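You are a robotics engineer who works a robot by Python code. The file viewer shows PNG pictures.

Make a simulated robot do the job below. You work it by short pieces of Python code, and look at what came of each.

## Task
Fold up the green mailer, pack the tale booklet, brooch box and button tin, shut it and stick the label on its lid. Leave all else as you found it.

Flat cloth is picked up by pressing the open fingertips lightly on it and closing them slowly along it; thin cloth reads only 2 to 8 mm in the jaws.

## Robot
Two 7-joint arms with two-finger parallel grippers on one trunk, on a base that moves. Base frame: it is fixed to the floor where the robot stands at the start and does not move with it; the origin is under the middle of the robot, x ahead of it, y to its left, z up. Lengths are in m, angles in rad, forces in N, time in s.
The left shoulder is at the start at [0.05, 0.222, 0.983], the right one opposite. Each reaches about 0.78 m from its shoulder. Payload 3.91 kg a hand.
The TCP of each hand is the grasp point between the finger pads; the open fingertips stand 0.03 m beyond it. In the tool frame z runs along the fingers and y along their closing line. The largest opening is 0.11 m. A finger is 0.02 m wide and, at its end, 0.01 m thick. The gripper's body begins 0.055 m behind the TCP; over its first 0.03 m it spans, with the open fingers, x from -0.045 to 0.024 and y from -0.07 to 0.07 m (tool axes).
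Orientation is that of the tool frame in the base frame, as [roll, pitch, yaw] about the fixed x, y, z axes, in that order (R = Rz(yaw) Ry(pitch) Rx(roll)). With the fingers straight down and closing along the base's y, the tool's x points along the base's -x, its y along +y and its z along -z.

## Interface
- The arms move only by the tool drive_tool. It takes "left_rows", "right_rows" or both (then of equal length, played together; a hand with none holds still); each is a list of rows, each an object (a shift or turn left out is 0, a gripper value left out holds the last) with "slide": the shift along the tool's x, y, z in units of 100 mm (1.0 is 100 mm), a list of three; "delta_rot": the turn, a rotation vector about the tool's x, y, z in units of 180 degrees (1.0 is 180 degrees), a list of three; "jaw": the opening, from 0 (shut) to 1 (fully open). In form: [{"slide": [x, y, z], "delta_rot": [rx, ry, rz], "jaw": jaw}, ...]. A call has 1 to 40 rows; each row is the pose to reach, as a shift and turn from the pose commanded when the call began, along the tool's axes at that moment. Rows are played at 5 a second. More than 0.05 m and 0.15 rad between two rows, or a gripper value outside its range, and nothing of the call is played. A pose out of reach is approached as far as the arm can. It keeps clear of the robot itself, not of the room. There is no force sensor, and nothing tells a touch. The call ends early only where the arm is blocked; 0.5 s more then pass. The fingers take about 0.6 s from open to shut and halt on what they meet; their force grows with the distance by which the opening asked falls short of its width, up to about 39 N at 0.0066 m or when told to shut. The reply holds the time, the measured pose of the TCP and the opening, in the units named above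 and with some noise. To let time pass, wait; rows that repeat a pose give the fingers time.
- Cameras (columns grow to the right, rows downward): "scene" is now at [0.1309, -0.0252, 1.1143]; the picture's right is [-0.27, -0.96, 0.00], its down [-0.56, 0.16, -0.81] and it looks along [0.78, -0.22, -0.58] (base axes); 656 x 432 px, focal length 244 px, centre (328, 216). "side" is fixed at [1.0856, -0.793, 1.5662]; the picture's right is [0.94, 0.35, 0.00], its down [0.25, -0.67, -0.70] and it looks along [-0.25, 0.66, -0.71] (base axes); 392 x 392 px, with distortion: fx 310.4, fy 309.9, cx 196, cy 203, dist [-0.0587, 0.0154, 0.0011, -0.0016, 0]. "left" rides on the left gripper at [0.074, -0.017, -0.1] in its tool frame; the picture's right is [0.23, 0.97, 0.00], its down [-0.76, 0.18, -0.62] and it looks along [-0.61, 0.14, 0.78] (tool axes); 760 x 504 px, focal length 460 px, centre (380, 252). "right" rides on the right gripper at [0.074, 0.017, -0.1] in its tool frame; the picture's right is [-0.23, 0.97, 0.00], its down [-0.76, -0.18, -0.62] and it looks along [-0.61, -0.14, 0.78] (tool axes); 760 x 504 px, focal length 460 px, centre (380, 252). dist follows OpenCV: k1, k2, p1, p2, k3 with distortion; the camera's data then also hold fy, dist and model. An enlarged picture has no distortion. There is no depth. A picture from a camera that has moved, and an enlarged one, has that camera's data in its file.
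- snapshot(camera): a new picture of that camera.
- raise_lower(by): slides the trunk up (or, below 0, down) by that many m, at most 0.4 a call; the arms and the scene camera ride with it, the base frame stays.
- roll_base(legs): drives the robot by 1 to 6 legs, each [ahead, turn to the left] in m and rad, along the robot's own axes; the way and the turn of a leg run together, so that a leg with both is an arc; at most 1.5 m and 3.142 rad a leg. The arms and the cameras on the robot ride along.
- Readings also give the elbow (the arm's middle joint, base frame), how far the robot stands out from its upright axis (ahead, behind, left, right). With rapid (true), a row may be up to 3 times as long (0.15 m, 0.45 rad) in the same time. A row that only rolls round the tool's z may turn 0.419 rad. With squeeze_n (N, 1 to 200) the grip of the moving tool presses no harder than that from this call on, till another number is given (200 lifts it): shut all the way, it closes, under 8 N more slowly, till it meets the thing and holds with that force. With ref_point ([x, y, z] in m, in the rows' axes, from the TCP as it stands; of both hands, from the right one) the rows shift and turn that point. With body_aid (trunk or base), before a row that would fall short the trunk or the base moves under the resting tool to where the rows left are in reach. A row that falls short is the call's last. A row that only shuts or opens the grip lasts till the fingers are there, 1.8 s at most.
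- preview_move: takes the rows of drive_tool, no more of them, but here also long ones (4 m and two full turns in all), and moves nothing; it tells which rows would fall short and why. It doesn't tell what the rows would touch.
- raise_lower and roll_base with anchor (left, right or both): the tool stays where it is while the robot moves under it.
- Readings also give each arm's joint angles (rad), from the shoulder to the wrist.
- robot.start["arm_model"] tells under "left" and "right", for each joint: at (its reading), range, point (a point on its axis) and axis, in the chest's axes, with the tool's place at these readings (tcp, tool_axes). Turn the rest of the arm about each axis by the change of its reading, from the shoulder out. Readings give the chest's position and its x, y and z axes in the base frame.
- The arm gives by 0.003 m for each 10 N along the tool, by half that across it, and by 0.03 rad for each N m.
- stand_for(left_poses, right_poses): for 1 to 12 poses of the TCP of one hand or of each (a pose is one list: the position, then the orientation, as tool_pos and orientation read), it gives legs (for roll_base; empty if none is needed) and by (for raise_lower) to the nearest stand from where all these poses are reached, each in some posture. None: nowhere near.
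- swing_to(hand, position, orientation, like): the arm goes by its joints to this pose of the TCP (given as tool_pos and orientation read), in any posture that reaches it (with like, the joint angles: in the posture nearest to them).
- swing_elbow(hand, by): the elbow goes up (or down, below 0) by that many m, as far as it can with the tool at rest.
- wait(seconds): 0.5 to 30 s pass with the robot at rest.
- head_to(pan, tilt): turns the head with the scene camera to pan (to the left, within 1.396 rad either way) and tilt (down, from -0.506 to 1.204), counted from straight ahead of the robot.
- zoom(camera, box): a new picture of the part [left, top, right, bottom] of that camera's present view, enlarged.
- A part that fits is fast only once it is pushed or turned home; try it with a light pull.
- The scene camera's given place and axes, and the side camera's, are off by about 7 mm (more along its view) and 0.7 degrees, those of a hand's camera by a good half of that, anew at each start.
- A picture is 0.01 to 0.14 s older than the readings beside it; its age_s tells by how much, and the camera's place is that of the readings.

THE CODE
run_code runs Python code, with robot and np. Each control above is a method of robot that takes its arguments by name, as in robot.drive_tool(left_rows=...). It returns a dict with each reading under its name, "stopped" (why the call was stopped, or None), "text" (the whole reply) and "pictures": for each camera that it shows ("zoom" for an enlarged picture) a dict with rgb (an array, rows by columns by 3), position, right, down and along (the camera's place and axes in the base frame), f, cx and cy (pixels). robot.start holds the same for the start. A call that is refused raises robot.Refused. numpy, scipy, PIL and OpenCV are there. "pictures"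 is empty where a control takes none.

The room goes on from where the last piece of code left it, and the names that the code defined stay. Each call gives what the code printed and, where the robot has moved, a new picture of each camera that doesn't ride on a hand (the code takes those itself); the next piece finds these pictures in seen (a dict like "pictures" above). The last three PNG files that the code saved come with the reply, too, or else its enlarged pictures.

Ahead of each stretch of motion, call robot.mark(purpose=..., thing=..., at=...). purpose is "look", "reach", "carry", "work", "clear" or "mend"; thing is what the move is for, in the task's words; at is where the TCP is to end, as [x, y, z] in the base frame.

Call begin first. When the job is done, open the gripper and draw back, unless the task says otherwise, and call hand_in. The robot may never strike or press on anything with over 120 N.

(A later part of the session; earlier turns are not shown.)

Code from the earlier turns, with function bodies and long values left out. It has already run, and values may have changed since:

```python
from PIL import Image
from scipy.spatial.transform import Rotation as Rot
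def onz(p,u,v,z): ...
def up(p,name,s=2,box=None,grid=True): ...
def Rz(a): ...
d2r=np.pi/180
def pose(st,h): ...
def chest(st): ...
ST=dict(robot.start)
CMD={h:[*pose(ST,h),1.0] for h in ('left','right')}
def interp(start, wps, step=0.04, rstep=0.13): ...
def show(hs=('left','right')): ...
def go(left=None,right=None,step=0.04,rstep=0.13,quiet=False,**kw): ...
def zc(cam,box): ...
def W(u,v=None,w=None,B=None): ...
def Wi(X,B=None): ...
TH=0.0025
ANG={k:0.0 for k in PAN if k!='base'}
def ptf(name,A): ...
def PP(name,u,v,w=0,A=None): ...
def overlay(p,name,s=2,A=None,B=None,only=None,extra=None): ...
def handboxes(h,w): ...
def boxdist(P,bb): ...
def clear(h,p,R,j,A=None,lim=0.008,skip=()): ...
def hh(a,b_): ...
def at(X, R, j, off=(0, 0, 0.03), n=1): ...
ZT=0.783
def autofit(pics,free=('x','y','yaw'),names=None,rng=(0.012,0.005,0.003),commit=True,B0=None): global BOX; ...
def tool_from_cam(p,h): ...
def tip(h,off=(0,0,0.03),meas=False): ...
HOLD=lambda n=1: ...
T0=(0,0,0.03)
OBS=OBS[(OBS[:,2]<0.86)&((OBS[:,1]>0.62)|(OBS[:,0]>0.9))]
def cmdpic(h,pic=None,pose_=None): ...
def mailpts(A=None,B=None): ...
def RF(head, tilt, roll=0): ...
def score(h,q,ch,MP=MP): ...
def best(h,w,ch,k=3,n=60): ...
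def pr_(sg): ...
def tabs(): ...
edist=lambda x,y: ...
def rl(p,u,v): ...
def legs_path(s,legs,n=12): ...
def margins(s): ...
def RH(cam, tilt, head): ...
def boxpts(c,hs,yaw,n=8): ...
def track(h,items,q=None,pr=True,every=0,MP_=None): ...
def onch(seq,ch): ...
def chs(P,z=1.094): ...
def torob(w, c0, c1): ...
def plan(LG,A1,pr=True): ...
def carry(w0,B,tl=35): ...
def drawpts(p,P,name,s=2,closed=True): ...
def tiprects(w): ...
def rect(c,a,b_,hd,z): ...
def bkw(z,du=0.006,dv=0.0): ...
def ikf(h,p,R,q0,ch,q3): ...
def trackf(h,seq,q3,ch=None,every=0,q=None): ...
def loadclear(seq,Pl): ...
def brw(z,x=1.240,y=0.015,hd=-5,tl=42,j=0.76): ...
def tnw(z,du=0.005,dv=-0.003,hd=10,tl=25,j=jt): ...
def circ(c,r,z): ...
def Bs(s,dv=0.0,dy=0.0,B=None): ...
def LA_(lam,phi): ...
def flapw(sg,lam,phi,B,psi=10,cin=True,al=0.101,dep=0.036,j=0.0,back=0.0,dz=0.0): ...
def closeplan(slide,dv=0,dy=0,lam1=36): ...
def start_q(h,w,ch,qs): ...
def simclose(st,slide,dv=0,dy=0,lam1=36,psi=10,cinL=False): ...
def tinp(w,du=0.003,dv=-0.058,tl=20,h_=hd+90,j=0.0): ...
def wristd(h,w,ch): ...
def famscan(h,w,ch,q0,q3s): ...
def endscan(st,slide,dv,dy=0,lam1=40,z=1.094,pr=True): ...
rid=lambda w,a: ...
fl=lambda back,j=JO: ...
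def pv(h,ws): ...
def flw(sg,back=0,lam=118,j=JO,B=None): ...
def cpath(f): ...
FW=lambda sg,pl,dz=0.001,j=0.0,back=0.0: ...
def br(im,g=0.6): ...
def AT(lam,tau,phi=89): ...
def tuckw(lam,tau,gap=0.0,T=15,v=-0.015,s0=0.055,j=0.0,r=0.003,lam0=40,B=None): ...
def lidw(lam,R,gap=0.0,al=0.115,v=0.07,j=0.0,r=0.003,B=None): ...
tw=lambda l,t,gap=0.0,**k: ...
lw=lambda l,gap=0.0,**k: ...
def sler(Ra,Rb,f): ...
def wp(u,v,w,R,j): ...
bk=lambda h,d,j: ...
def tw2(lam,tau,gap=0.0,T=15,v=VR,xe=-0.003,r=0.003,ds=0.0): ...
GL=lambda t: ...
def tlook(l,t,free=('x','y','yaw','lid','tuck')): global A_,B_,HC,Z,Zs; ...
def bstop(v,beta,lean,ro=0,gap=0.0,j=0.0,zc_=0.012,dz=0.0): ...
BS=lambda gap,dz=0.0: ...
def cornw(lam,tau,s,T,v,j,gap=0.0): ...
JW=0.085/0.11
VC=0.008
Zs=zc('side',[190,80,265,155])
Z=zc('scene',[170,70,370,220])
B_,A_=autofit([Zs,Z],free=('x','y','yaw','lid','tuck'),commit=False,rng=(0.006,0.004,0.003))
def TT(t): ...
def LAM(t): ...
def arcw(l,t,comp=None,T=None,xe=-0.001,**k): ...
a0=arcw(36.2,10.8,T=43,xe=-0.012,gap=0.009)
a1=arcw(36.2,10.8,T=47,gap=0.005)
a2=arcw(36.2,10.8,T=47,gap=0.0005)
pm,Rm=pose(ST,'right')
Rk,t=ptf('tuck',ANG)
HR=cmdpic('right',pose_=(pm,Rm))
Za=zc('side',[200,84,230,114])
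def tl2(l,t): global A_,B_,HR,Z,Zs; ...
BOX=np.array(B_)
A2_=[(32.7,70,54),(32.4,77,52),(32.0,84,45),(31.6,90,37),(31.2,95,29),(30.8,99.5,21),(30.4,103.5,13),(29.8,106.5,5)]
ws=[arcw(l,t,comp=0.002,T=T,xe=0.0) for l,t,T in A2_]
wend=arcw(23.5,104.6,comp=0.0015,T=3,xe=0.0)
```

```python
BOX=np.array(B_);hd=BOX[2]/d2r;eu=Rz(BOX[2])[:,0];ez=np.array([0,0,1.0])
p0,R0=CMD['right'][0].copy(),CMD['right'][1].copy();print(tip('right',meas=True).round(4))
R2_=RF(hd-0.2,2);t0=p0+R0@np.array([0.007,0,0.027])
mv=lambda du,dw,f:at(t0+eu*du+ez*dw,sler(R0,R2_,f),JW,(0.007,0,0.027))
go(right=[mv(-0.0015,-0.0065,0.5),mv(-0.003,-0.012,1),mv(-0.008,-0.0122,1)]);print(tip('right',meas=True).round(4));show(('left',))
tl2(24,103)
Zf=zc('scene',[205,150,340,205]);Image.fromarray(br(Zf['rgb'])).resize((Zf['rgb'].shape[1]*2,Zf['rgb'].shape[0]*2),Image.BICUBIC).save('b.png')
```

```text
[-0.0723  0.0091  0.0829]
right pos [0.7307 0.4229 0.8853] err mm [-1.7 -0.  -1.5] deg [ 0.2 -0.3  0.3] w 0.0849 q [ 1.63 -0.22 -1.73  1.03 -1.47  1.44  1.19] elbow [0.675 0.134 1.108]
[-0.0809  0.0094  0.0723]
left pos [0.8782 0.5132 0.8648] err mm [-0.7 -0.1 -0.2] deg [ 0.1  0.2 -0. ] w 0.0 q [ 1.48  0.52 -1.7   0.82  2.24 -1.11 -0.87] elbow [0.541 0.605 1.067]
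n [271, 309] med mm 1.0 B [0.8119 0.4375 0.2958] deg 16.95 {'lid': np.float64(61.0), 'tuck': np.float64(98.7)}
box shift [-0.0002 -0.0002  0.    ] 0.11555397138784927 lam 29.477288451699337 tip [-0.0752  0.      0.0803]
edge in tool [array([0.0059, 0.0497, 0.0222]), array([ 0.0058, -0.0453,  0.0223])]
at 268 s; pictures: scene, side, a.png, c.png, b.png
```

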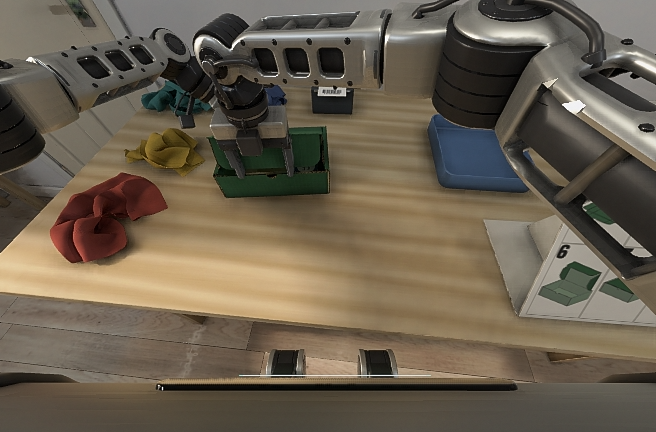

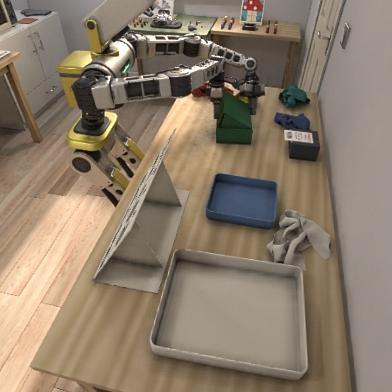

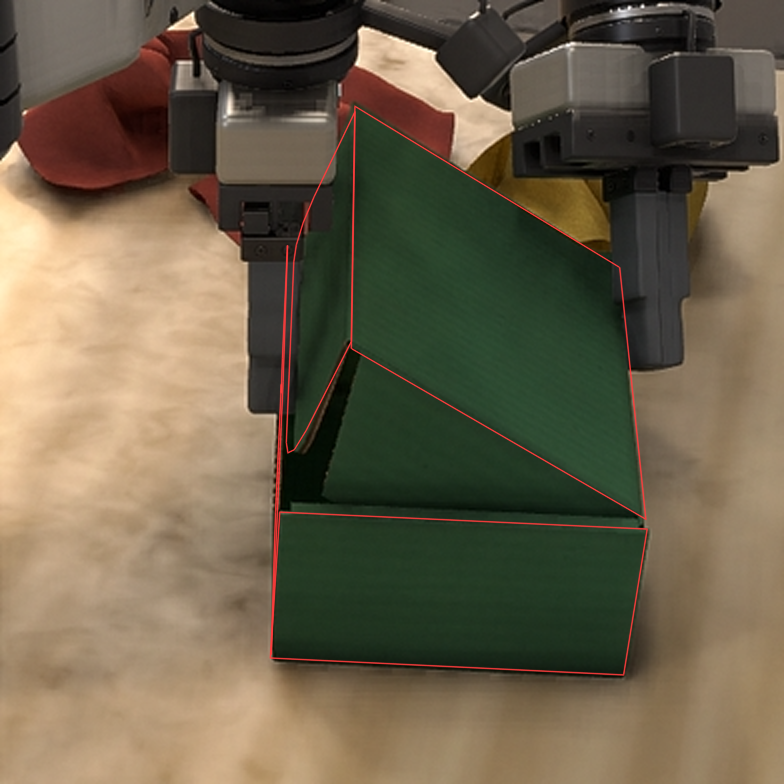

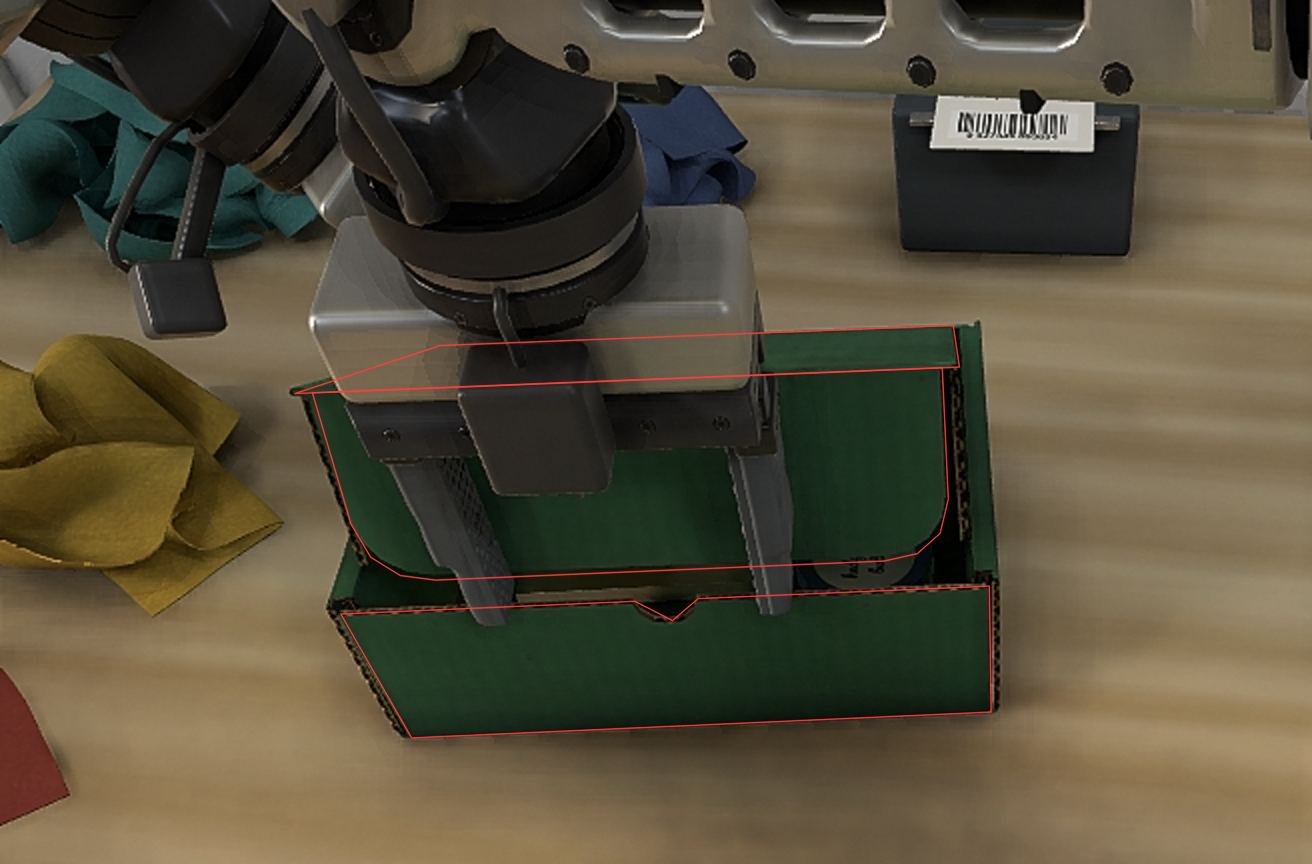

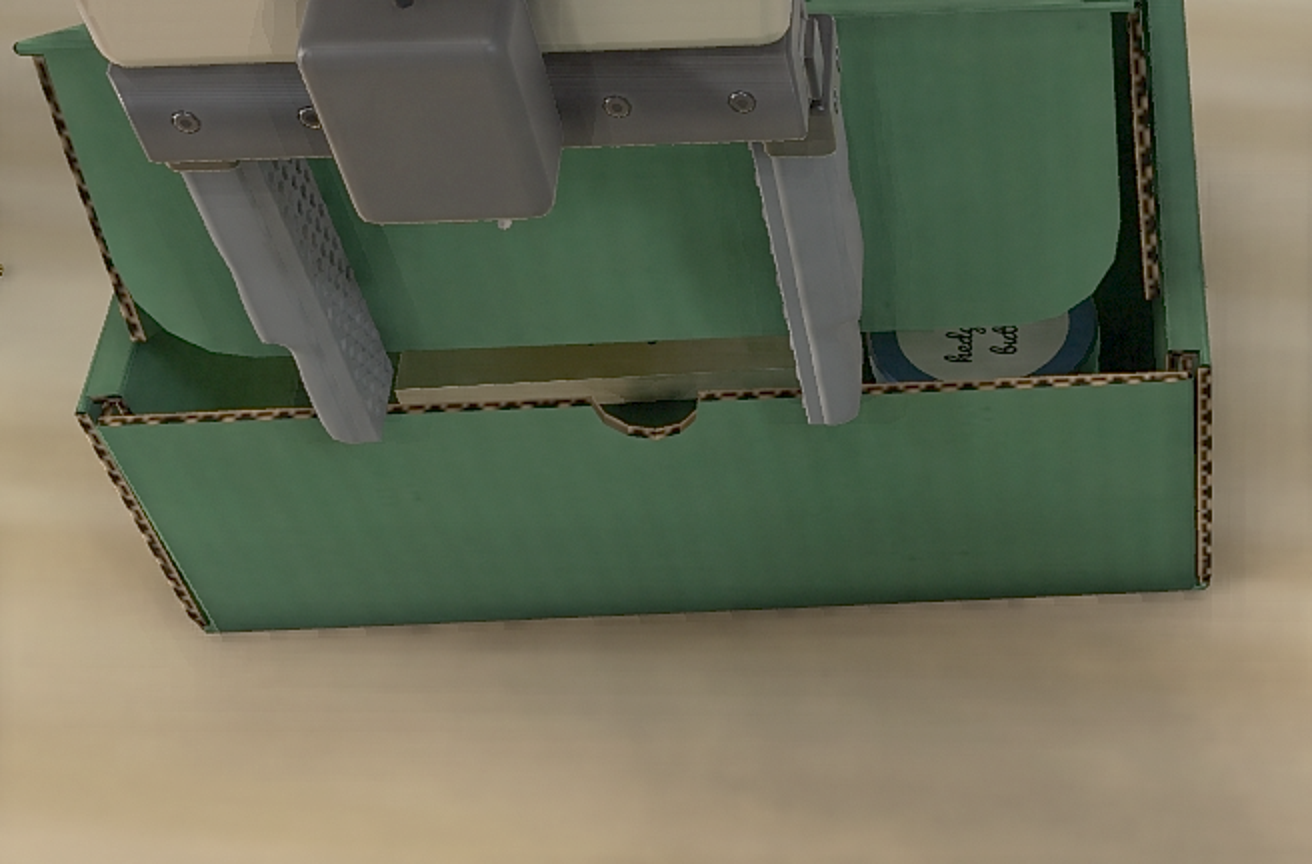

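```python
BOX=np.array(B_);hd=BOX[2]/d2r;eu=Rz(BOX[2])[:,0]
rr=(CMD['right'][0]+eu*0.003-ez*0.0058,CMD['right'][1],JW,1)
Rl0=CMD['left'][1].copy();c1=chest(ST)
for nm,R in (('same',Rl0),('upright',RH(hd+140,33,hd-90)),('b6',bstop(0.05,4,35,50)[1])):
  for al,v in ((0.09,0.075),(0.105,0.08)):
    o=[]
    for l in (29.5,18,0):
        w=lidw(l,R,0,al=al,v=v);o.append((hh(w[:3],rr[:3]),[c for c in clear('left',*w[:3],A=AT(l,102),lim=0.012) if c[1][:3] not in('tip','fin')],round(wristd('left',w,c1),3)))
    print(nm,al,v,o)
```

```text
same 0.09 0.075 [((9.5, 'body'), [], np.float64(0.474)), ((3.2, 'body'), [], np.float64(0.466)), ((-1.8, 'rail'), [], np.float64(0.449))]
same 0.105 0.08 [((9.8, 'body'), [], np.float64(0.461)), ((8.1, 'body'), [], np.float64(0.453)), ((1.9, 'body'), [], np.float64(0.435))]
upright 0.09 0.075 [((4.8, 'body'), [], np.float64(0.488)), ((0.2, 'body'), [], np.float64(0.48)), ((-0.5, 'body'), [], np.float64(0.476))]
upright 0.105 0.08 [((9.0, 'wrist'), [], np.float64(0.475)), ((-2.8, 'body'), [], np.float64(0.466)), ((-4.7, 'body'), [], np.float64(0.462))]
b6 0.09 0.075 [((16.2, 'body'), [], np.float64(0.487)), ((-2.1, 'body'), [], np.float64(0.467)), ((-4.3, 'body'), [], np.float64(0.463))]
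b6 0.105 0.08 [((12.5, 'body'), [], np.float64(0.475)), ((-3.4, 'body'), [], np.float64(0.453)), ((-3.4, 'body'), [], np.float64(0.449))]
at 268 s; pictures: none, as the robot has not moved
```

```python
res=[]
for lean in (38,45,52):
 for beta in (0,6,12):
  for ro in (20,50,75):
   for al,v in ((0.07,0.085),(0.09,0.088)):
    R=bstop(0.05,beta,lean,ro)[1];hs=[];cs=[]
    for l in (29.5,17):
        w=lidw(l,R,0,al=al,v=v);hs.append(hh(w[:3],rr[:3])[0])
    for l in (29.5,0):
        w=lidw(l,R,0,al=al,v=v);cs+=[c[2] for c in clear('left',*w[:3],A=AT(l,100),lim=0.02) if c[1][:3] not in('tip','fin')]
    Q=(OBS-w[0])@w[1];do=min(boxdist(Q,bb).min() for bb in handboxes('left',0).values())
    res.append((min(hs),min(cs+[20]),round(do*1000),lean,beta,ro,al,v,round(float(Rot.from_matrix(Rl0.T@R).magnitude()/d2r))))
res.sort(key=lambda a:-min(a[0],a[1]*2,a[2]))
for a in res[:14]: print(a)
```

```text
(40.6, 20, 38, 45, 0, 75, 0.07, 0.085, 18)
(38.0, 20, 35, 45, 6, 75, 0.07, 0.085, 20)
(30.6, 20, 49, 38, 0, 75, 0.07, 0.085, 16)
(40.4, 20, 30, 45, 0, 75, 0.09, 0.088, 18)
(29.2, 20, 45, 38, 0, 75, 0.09, 0.088, 16)
(29.1, 20, 36, 38, 6, 75, 0.09, 0.088, 18)
(29.1, 20, 36, 38, 12, 75, 0.09, 0.088, 21)
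(30.3, 20, 28, 45, 0, 20, 0.09, 0.088, 43)
(50.7, 20, 28, 52, 0, 75, 0.07, 0.085, 22)
(27.7, 20, 30, 45, 6, 20, 0.09, 0.088, 39)
(26.9, 20, 48, 38, 6, 75, 0.07, 0.085, 18)
(26.7, 20, 27, 45, 6, 50, 0.07, 0.085, 12)
(26.2, 20, 41, 38, 12, 75, 0.07, 0.085, 21)
(27.0, 20, 26, 45, 12, 20, 0.07, 0.085, 35)
at 268 s; pictures: none, as the robot has not moved
```

```python
RL2=bstop(0.05,0,44,75)[1];lw2=lambda l,gap=0.0:lidw(l,RL2,gap,al=0.08,v=0.086)
PL=[(CMD['left'][0]+eu*0.002+ez*0.022,sler(Rl0,RL2,0.25),0,1),wp(0.07,0.06,0.104,sler(Rl0,RL2,0.6),0),wp(0.035,0.074,0.123,sler(Rl0,RL2,0.9),0),lw2(29.5,0.005)]
S=interp(CMD['left'],PL,0.01,0.14)
print([(Wi(s[0]+s[1]@np.array(T0)).round(3).tolist(),min([c[2] for c in clear('left',*s,A=AT(30,100),lim=0.02)]+[20]),hh(s,rr[:3])[0]) for s in S]);print(pv('left',PL+[lw2(l) for l in (17,0)]))
robot.mark(purpose='work',thing='green mailer tuck flap',at=rr[0].round(3).tolist())
go(right=[(CMD['right'][0]+eu*0.003-ez*0.001,None,None,1),rr]);print(tip('right',meas=True).round(4))
tl2(29.5,103)
Zf=zc('side',[203,104,233,134]);Image.fromarray(br(Zf['rgb'])).resize((784,784),Image.BICUBIC).save('b.png')
```

```text
[([0.09, 0.035, 0.066], -1.5, 37.5), ([0.091, 0.035, 0.073], 0.0, 37.8), ([0.091, 0.034, 0.081], 6.6, 35.7), ([0.087, 0.04, 0.085], 8.4, 38.9), ([0.083, 0.045, 0.09], 10.1, 43.8), ([0.078, 0.05, 0.095], 12.0, 50.0), ([0.074, 0.055, 0.099], 13.9, 56.8), ([0.07, 0.06, 0.104], 15.9, 61.3), ([0.063, 0.063, 0.108], 15.7, 56.4), ([0.056, 0.066, 0.112], 15.5, 52.7), ([0.049, 0.068, 0.115], 15.1, 50.1), ([0.042, 0.071, 0.119], 15.0, 45.9), ([0.035, 0.074, 0.123], 14.6, 42.9), ([0.027, 0.077, 0.12], 8.6, 40.8), ([0.02, 0.08, 0.117], 2.5, 40.6)]
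every row is in reach
right pos [0.7355 0.4233 0.8822] err mm [ 0.2 -0.5  1.2] deg [ 0.2 -0.3  0.3] w 0.0849 q [ 1.62 -0.23 -1.74  1.   -1.47  1.43  1.17] elbow [0.676 0.14  1.103]
[-0.076   0.0087  0.0692]
n [258, 315] med mm 0.91 B [0.8116 0.4375 0.2981] deg 17.08 {'lid': np.float64(60.7), 'tuck': np.float64(104.3)}
box shift [-0.0003  0.      0.    ] 0.13478294384787512 lam 29.770464534002983 tip [-0.0692  0.      0.079 ]
edge in tool [array([0.0071, 0.0488, 0.0205]), array([ 0.0068, -0.0462,  0.0206])]
at 268 s; pictures: scene, side, a.png, c.png, b.png
```

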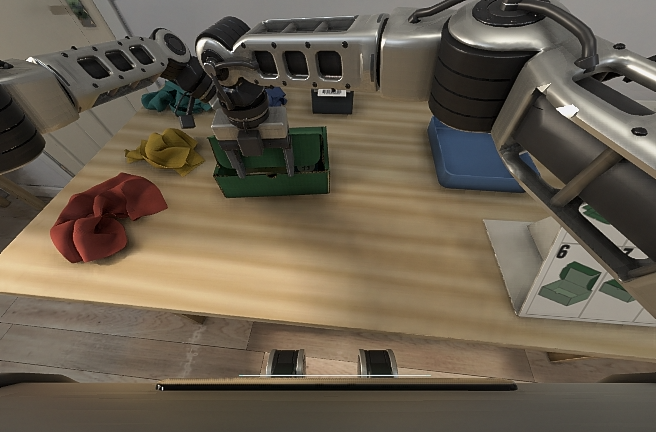

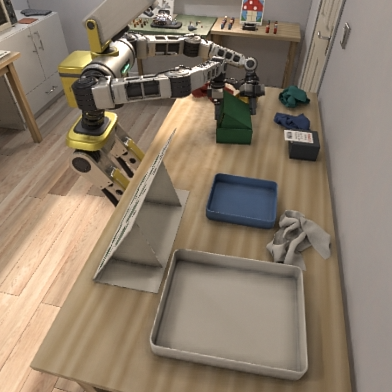

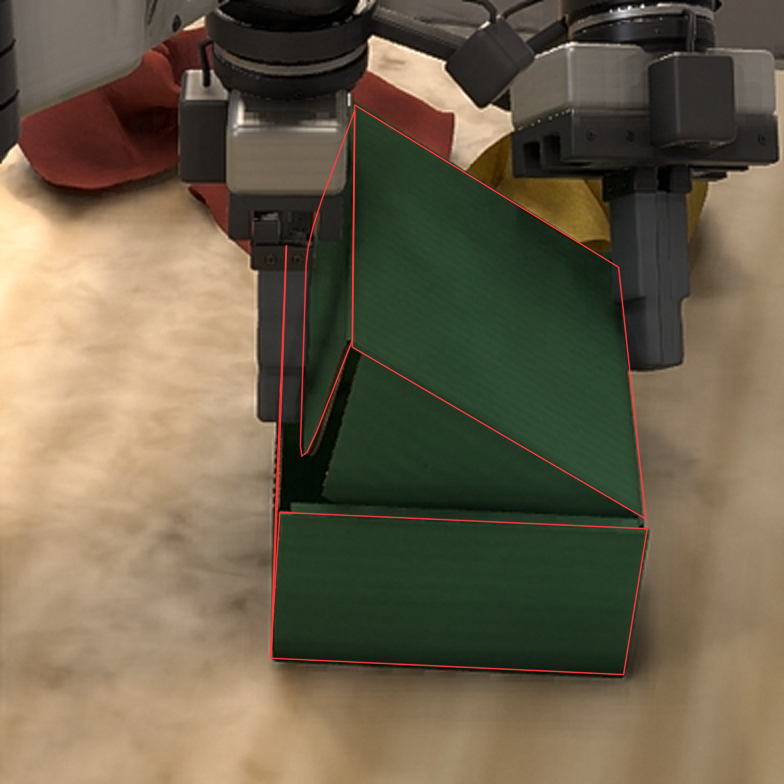

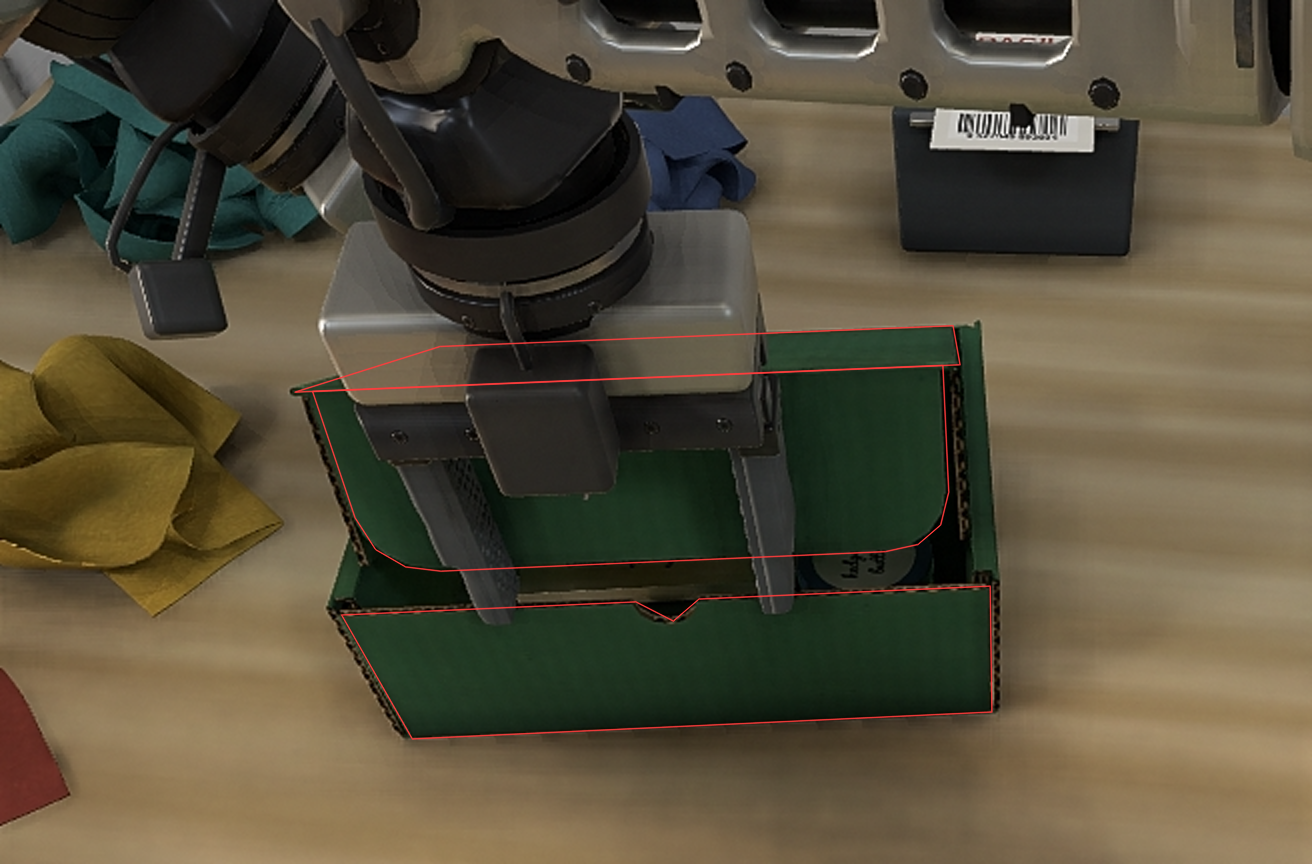

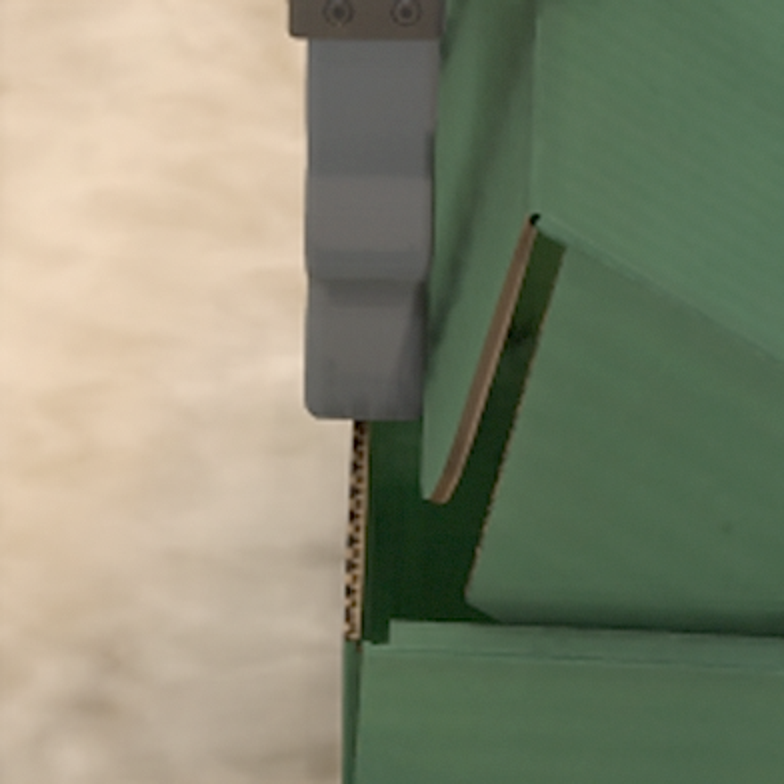

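```python
BOX=np.array(B_)
robot.mark(purpose='work',thing='green mailer lid',at=lw2(0)[0].round(3).tolist())
go(left=PL+[lw2(26),lw2(21.5),lw2(17.5)],step=0.04,rstep=0.14);show(('right',))
tl2(18.5,105)
Zf=zc('side',[203,104,233,134]);Image.fromarray(br(Zf['rgb'])).resize((784,784),Image.BICUBIC).save('b.png')
```

```text
left pos [0.793  0.5381 0.9137] err mm [ 1.9  1.  11.1] deg [-0.  -1.1  0.9] w 0.0 q [ 1.48  0.86 -1.58  1.2   2.29 -1.21 -1.09] elbow [0.466 0.674 1.072]
right pos [0.7344 0.4227 0.8816] err mm [-0.9 -1.1  0.6] deg [ 0.5 -0.2  0.6] w 0.085 q [ 1.61 -0.23 -1.74  1.   -1.47  1.42  1.16] elbow [0.676 0.14  1.103]
n [63, 136] med mm 1.09 B [0.8149 0.4525 0.3094] deg 17.73 {'lid': np.float64(81.9), 'tuck': np.float64(95.7)}
box shift [0.0075 0.0134 0.    ] 0.6464550374049554 lam 8.608034761137318 tip [-0.0728  0.      0.026 ]
edge in tool [array([0.0103, 0.0366, 0.0728]), array([ 0.0095, -0.0584,  0.0735])]
at 270 s; pictures: scene, side, a.png, c.png, b.png
```

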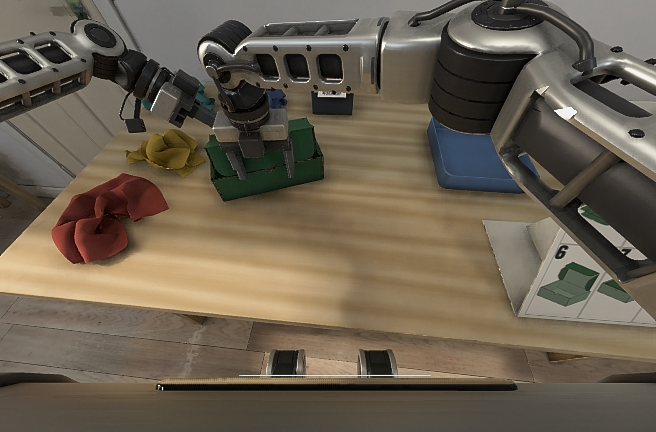

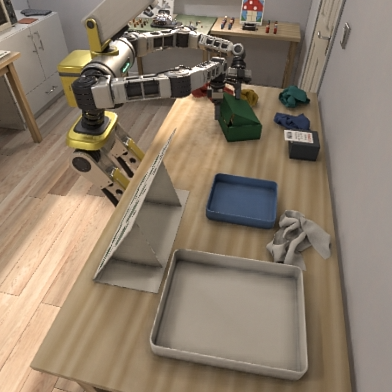

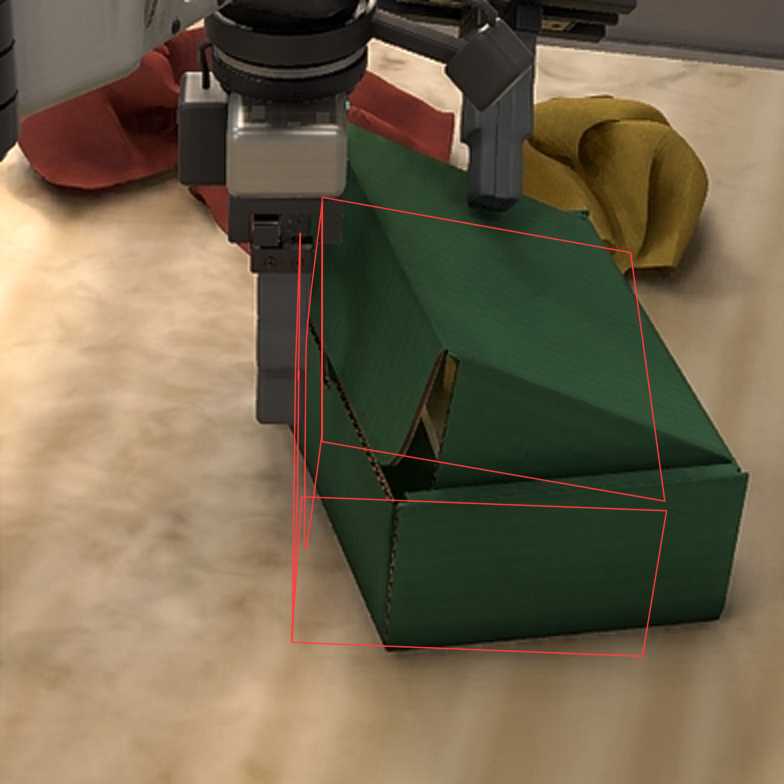

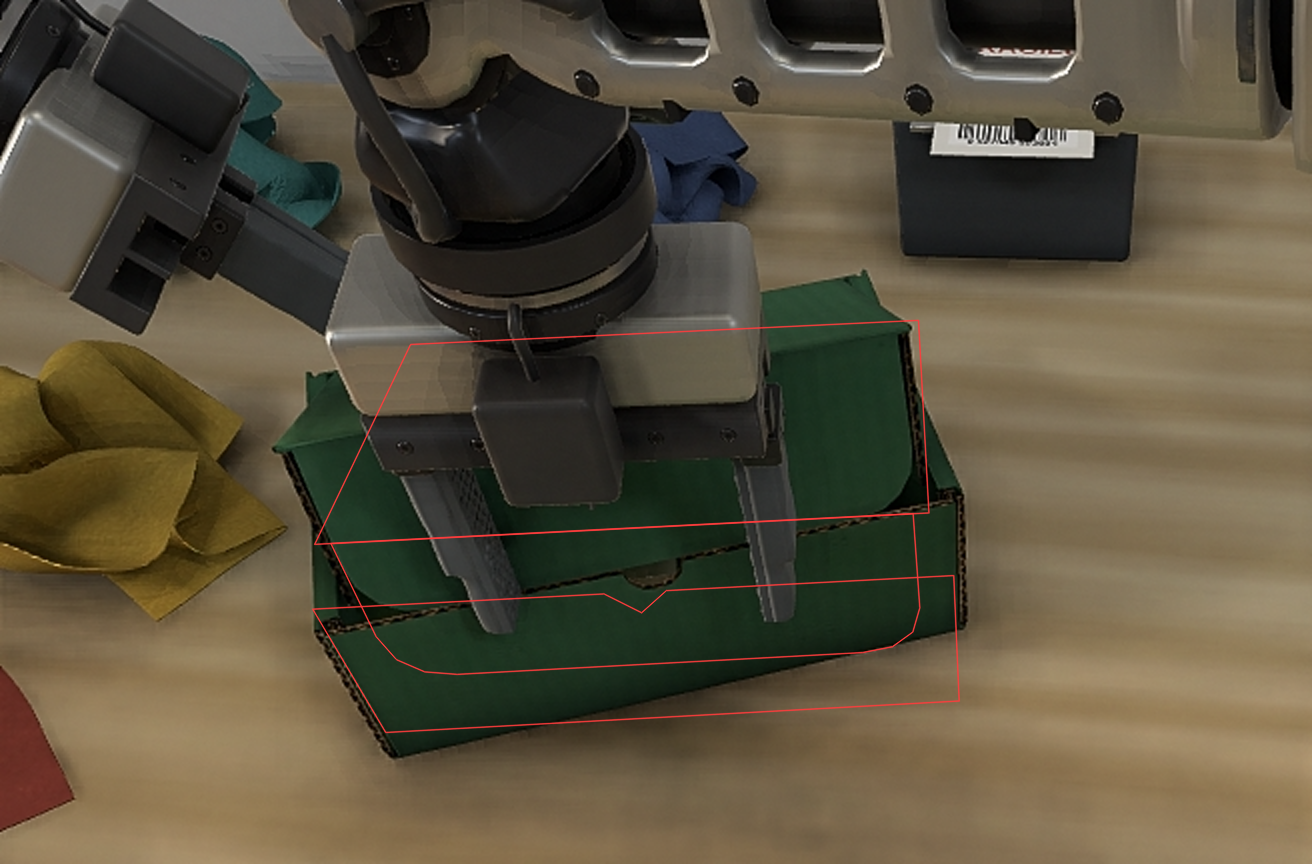

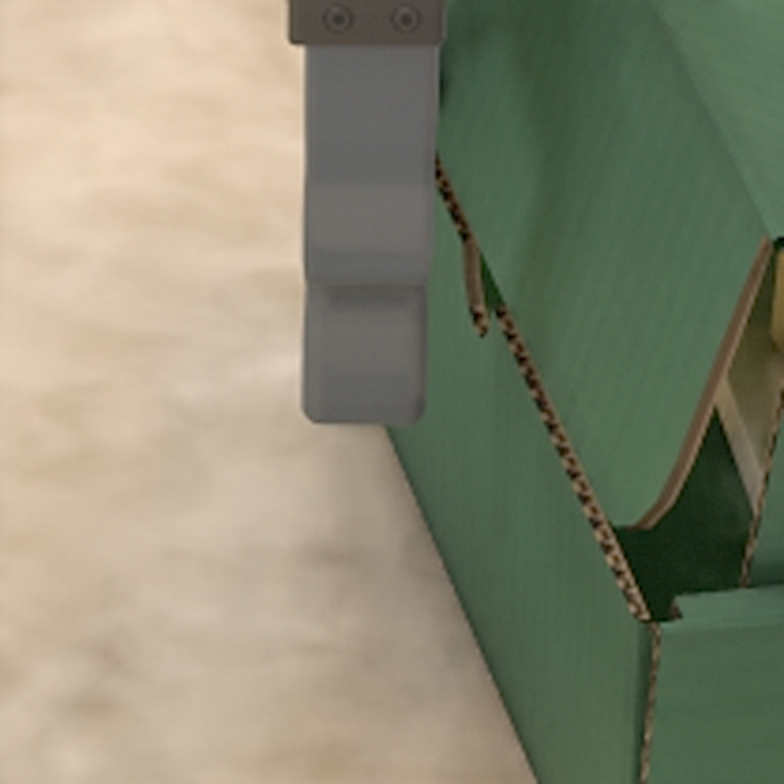

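```python
p1=onz(Z,388/2*1,756/2,ZT-0.0025) if False else onz(Z,395/2,756/2,ZT-0.0025);p2=onz(Z,966/2,628/2,ZT-0.0025);d=p1-p2;yaw=np.arctan2(d[1],d[0])-np.pi/2
c=(p1+p2)/2+Rz(yaw)@[0.0762,0,0];print(p1,p2,np.linalg.norm(d),yaw/d2r,c)
BOX=np.array([c[0],c[1],yaw]);hd=yaw/d2r
tl2(25.5,98)
Zf=zc('scene',[205,150,330,200]);Image.fromarray(br(Zf['rgb'])).resize((Zf['rgb'].shape[1]*2,Zf['rgb'].shape[0]*2),Image.BICUBIC).save('b.png')
Zf=zc('side',[214,116,234,136]);Image.fromarray(br(Zf['rgb'],0.5)).resize((784,784),Image.BICUBIC).save('c.png')
BOX=np.array(B_)
for h in ('left','right'):
    t_,R2=tool_from_cam(robot.snapshot(camera=h)['pictures'][h],h);print(h,'now-cmd',((t_-CMD[h][0])*1000).round(1),Wi(t_+R2@np.array(T0)).round(4))
print([Wi(t_+R2@[x,y,0.03]).round(4) for y in (-0.0525,-0.0425,0.0425) for x in (-0.01,0.01)])
```

```text
[0.6997 0.5286 0.7805] [0.8181 0.3296 0.7805] 0.23153535585642915 30.74386616656872 [0.8244 0.468  0.7805]
n [268, 296] med mm 0.93 B [0.8216 0.4676 0.5423] deg 31.07 {'lid': np.float64(65.5), 'tuck': np.float64(95.3)}
box shift [-0.0026  0.0011  0.    ] 0.330368623126993 lam 24.963580788208333 tip [-0.0793  0.      0.0697]
edge in tool [array([0.028 , 0.041 , 0.0298]), array([ 0.0053, -0.0513,  0.0296])]
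left now-cmd [ 2.5  1.6 11. ] [0.0083 0.0548 0.1093]
right now-cmd [-1.3  1.   0.4] [-0.096   0.0085  0.0685]
[array([-0.0933,  0.0619,  0.0686]), array([-0.0739,  0.0572,  0.0693]), array([-0.0956,  0.0522,  0.0685]), array([-0.0762,  0.0475,  0.0693]), array([-0.1157, -0.0304,  0.0677]), array([-0.0963, -0.0351,  0.0685])]
at 270 s; pictures: a.png, b.png, c.png
```

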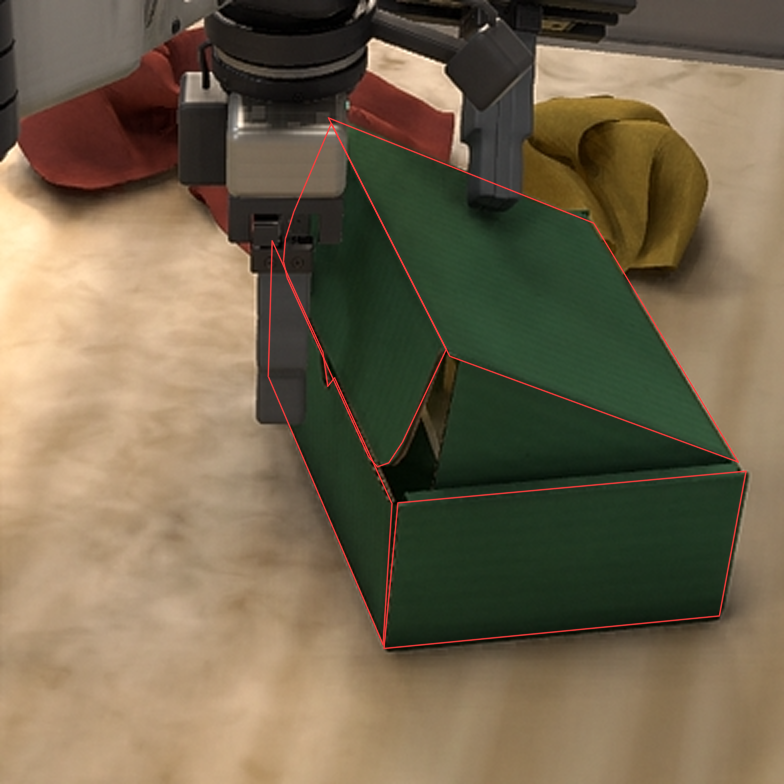

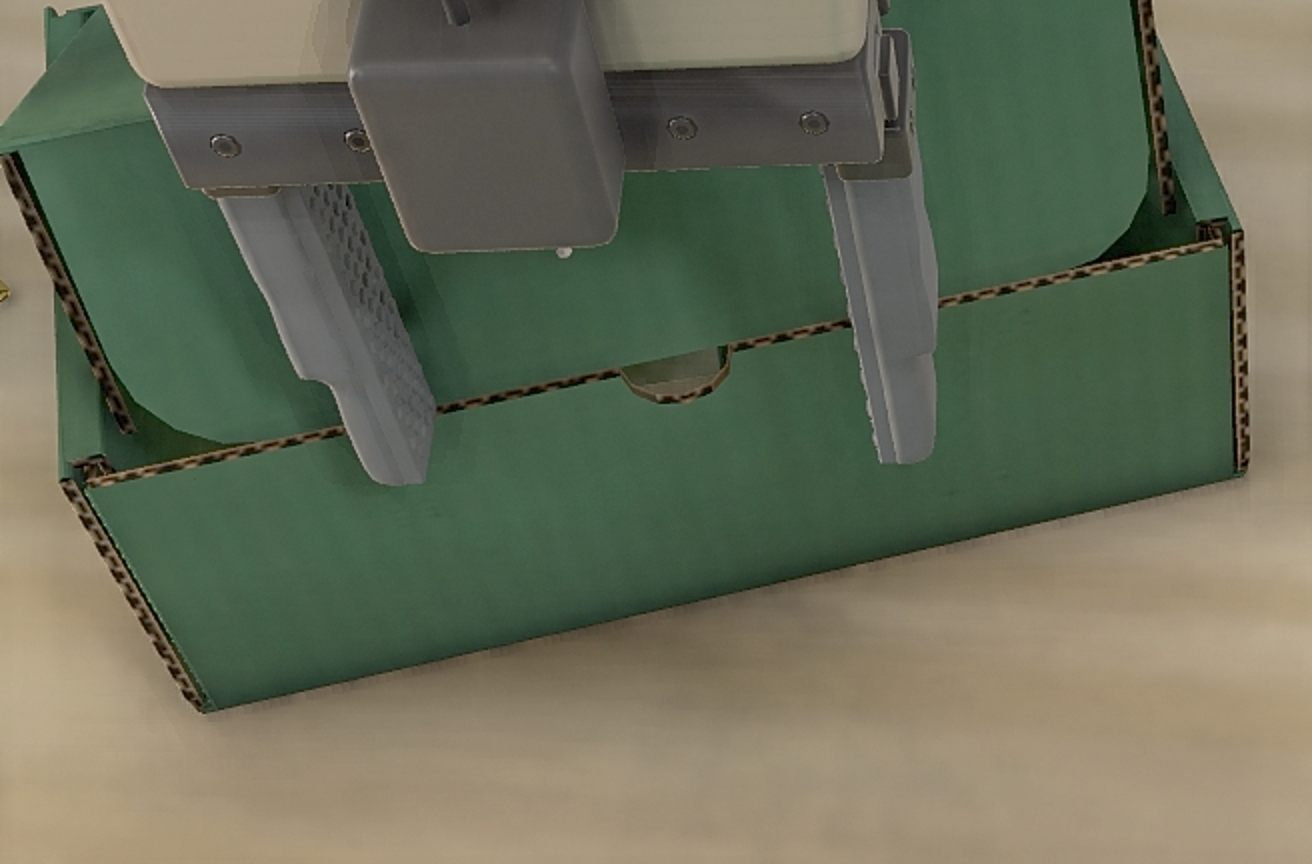

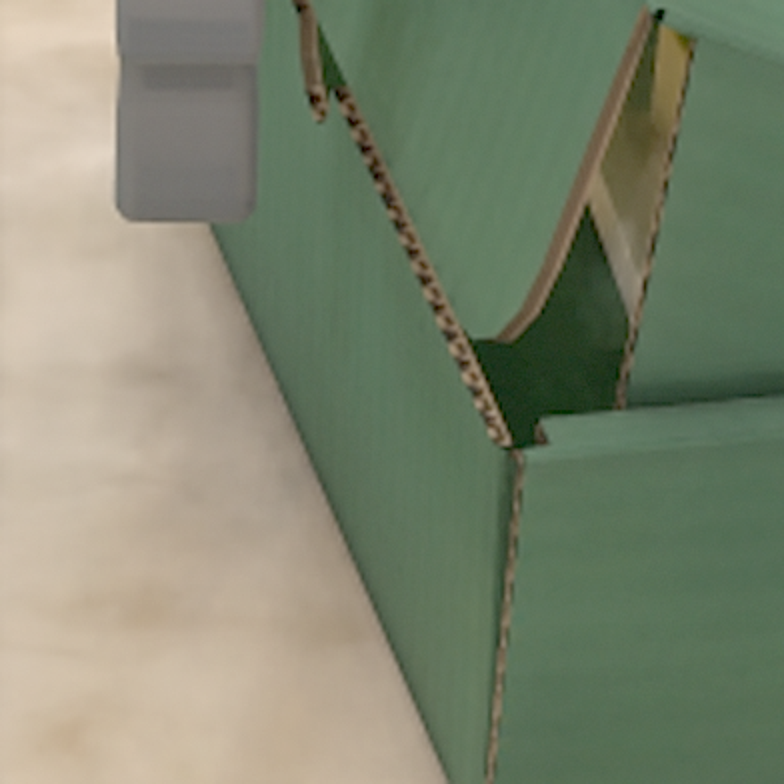

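```python
hd=BOX[2]/d2r;eu=Rz(BOX[2])[:,0]
pl_,pr_=CMD['left'][0].copy(),CMD['right'][0].copy()
robot.mark(purpose='mend',thing='green mailer tuck flap',at=(pr_+ez*0.007+eu*0.007).round(3).tolist())
go(left=[(pl_+ez*0.005+eu*0.001,None,None,1),HOLD(),HOLD()],right=[(pr_+ez*0.007,None,None,1),(pr_+ez*0.007+eu*0.004,None,None,1),(pr_+ez*0.007+eu*0.0075,None,None,1)])
tl2(21,100)
Zf=zc('side',[210,110,240,140]);Image.fromarray(br(Zf['rgb'],0.5)).resize((784,784),Image.BICUBIC).save('b.png')
```

```text
left pos [0.7919 0.5374 0.9083] err mm [-0.1 -0.2  0.7] deg [ 0.1 -0.1  0.3] w 0.0 q [ 1.48  0.85 -1.58  1.2   2.29 -1.23 -1.08] elbow [0.465 0.671 1.077]
right pos [0.7399 0.4254 0.8859] err mm [-1.8 -2.3 -2.1] deg [-0.   0.   0.2] w 0.0849 q [ 1.62 -0.25 -1.73  0.94 -1.46  1.44  1.13] elbow [0.674 0.146 1.105]
n [304, 299] med mm 0.94 B [0.8205 0.4675 0.5478] deg 31.39 {'lid': np.float64(69.2), 'tuck': np.float64(103.9)}
box shift [-0.0011  0.0004  0.    ] 0.3107847033542761 lam 21.304344699813427 tip [-0.0695  0.      0.0576]
edge in tool [array([0.0305, 0.0392, 0.0464]), array([ 0.0067, -0.0527,  0.0455])]
at 271 s; pictures: scene, side, a.png, c.png, b.png
```

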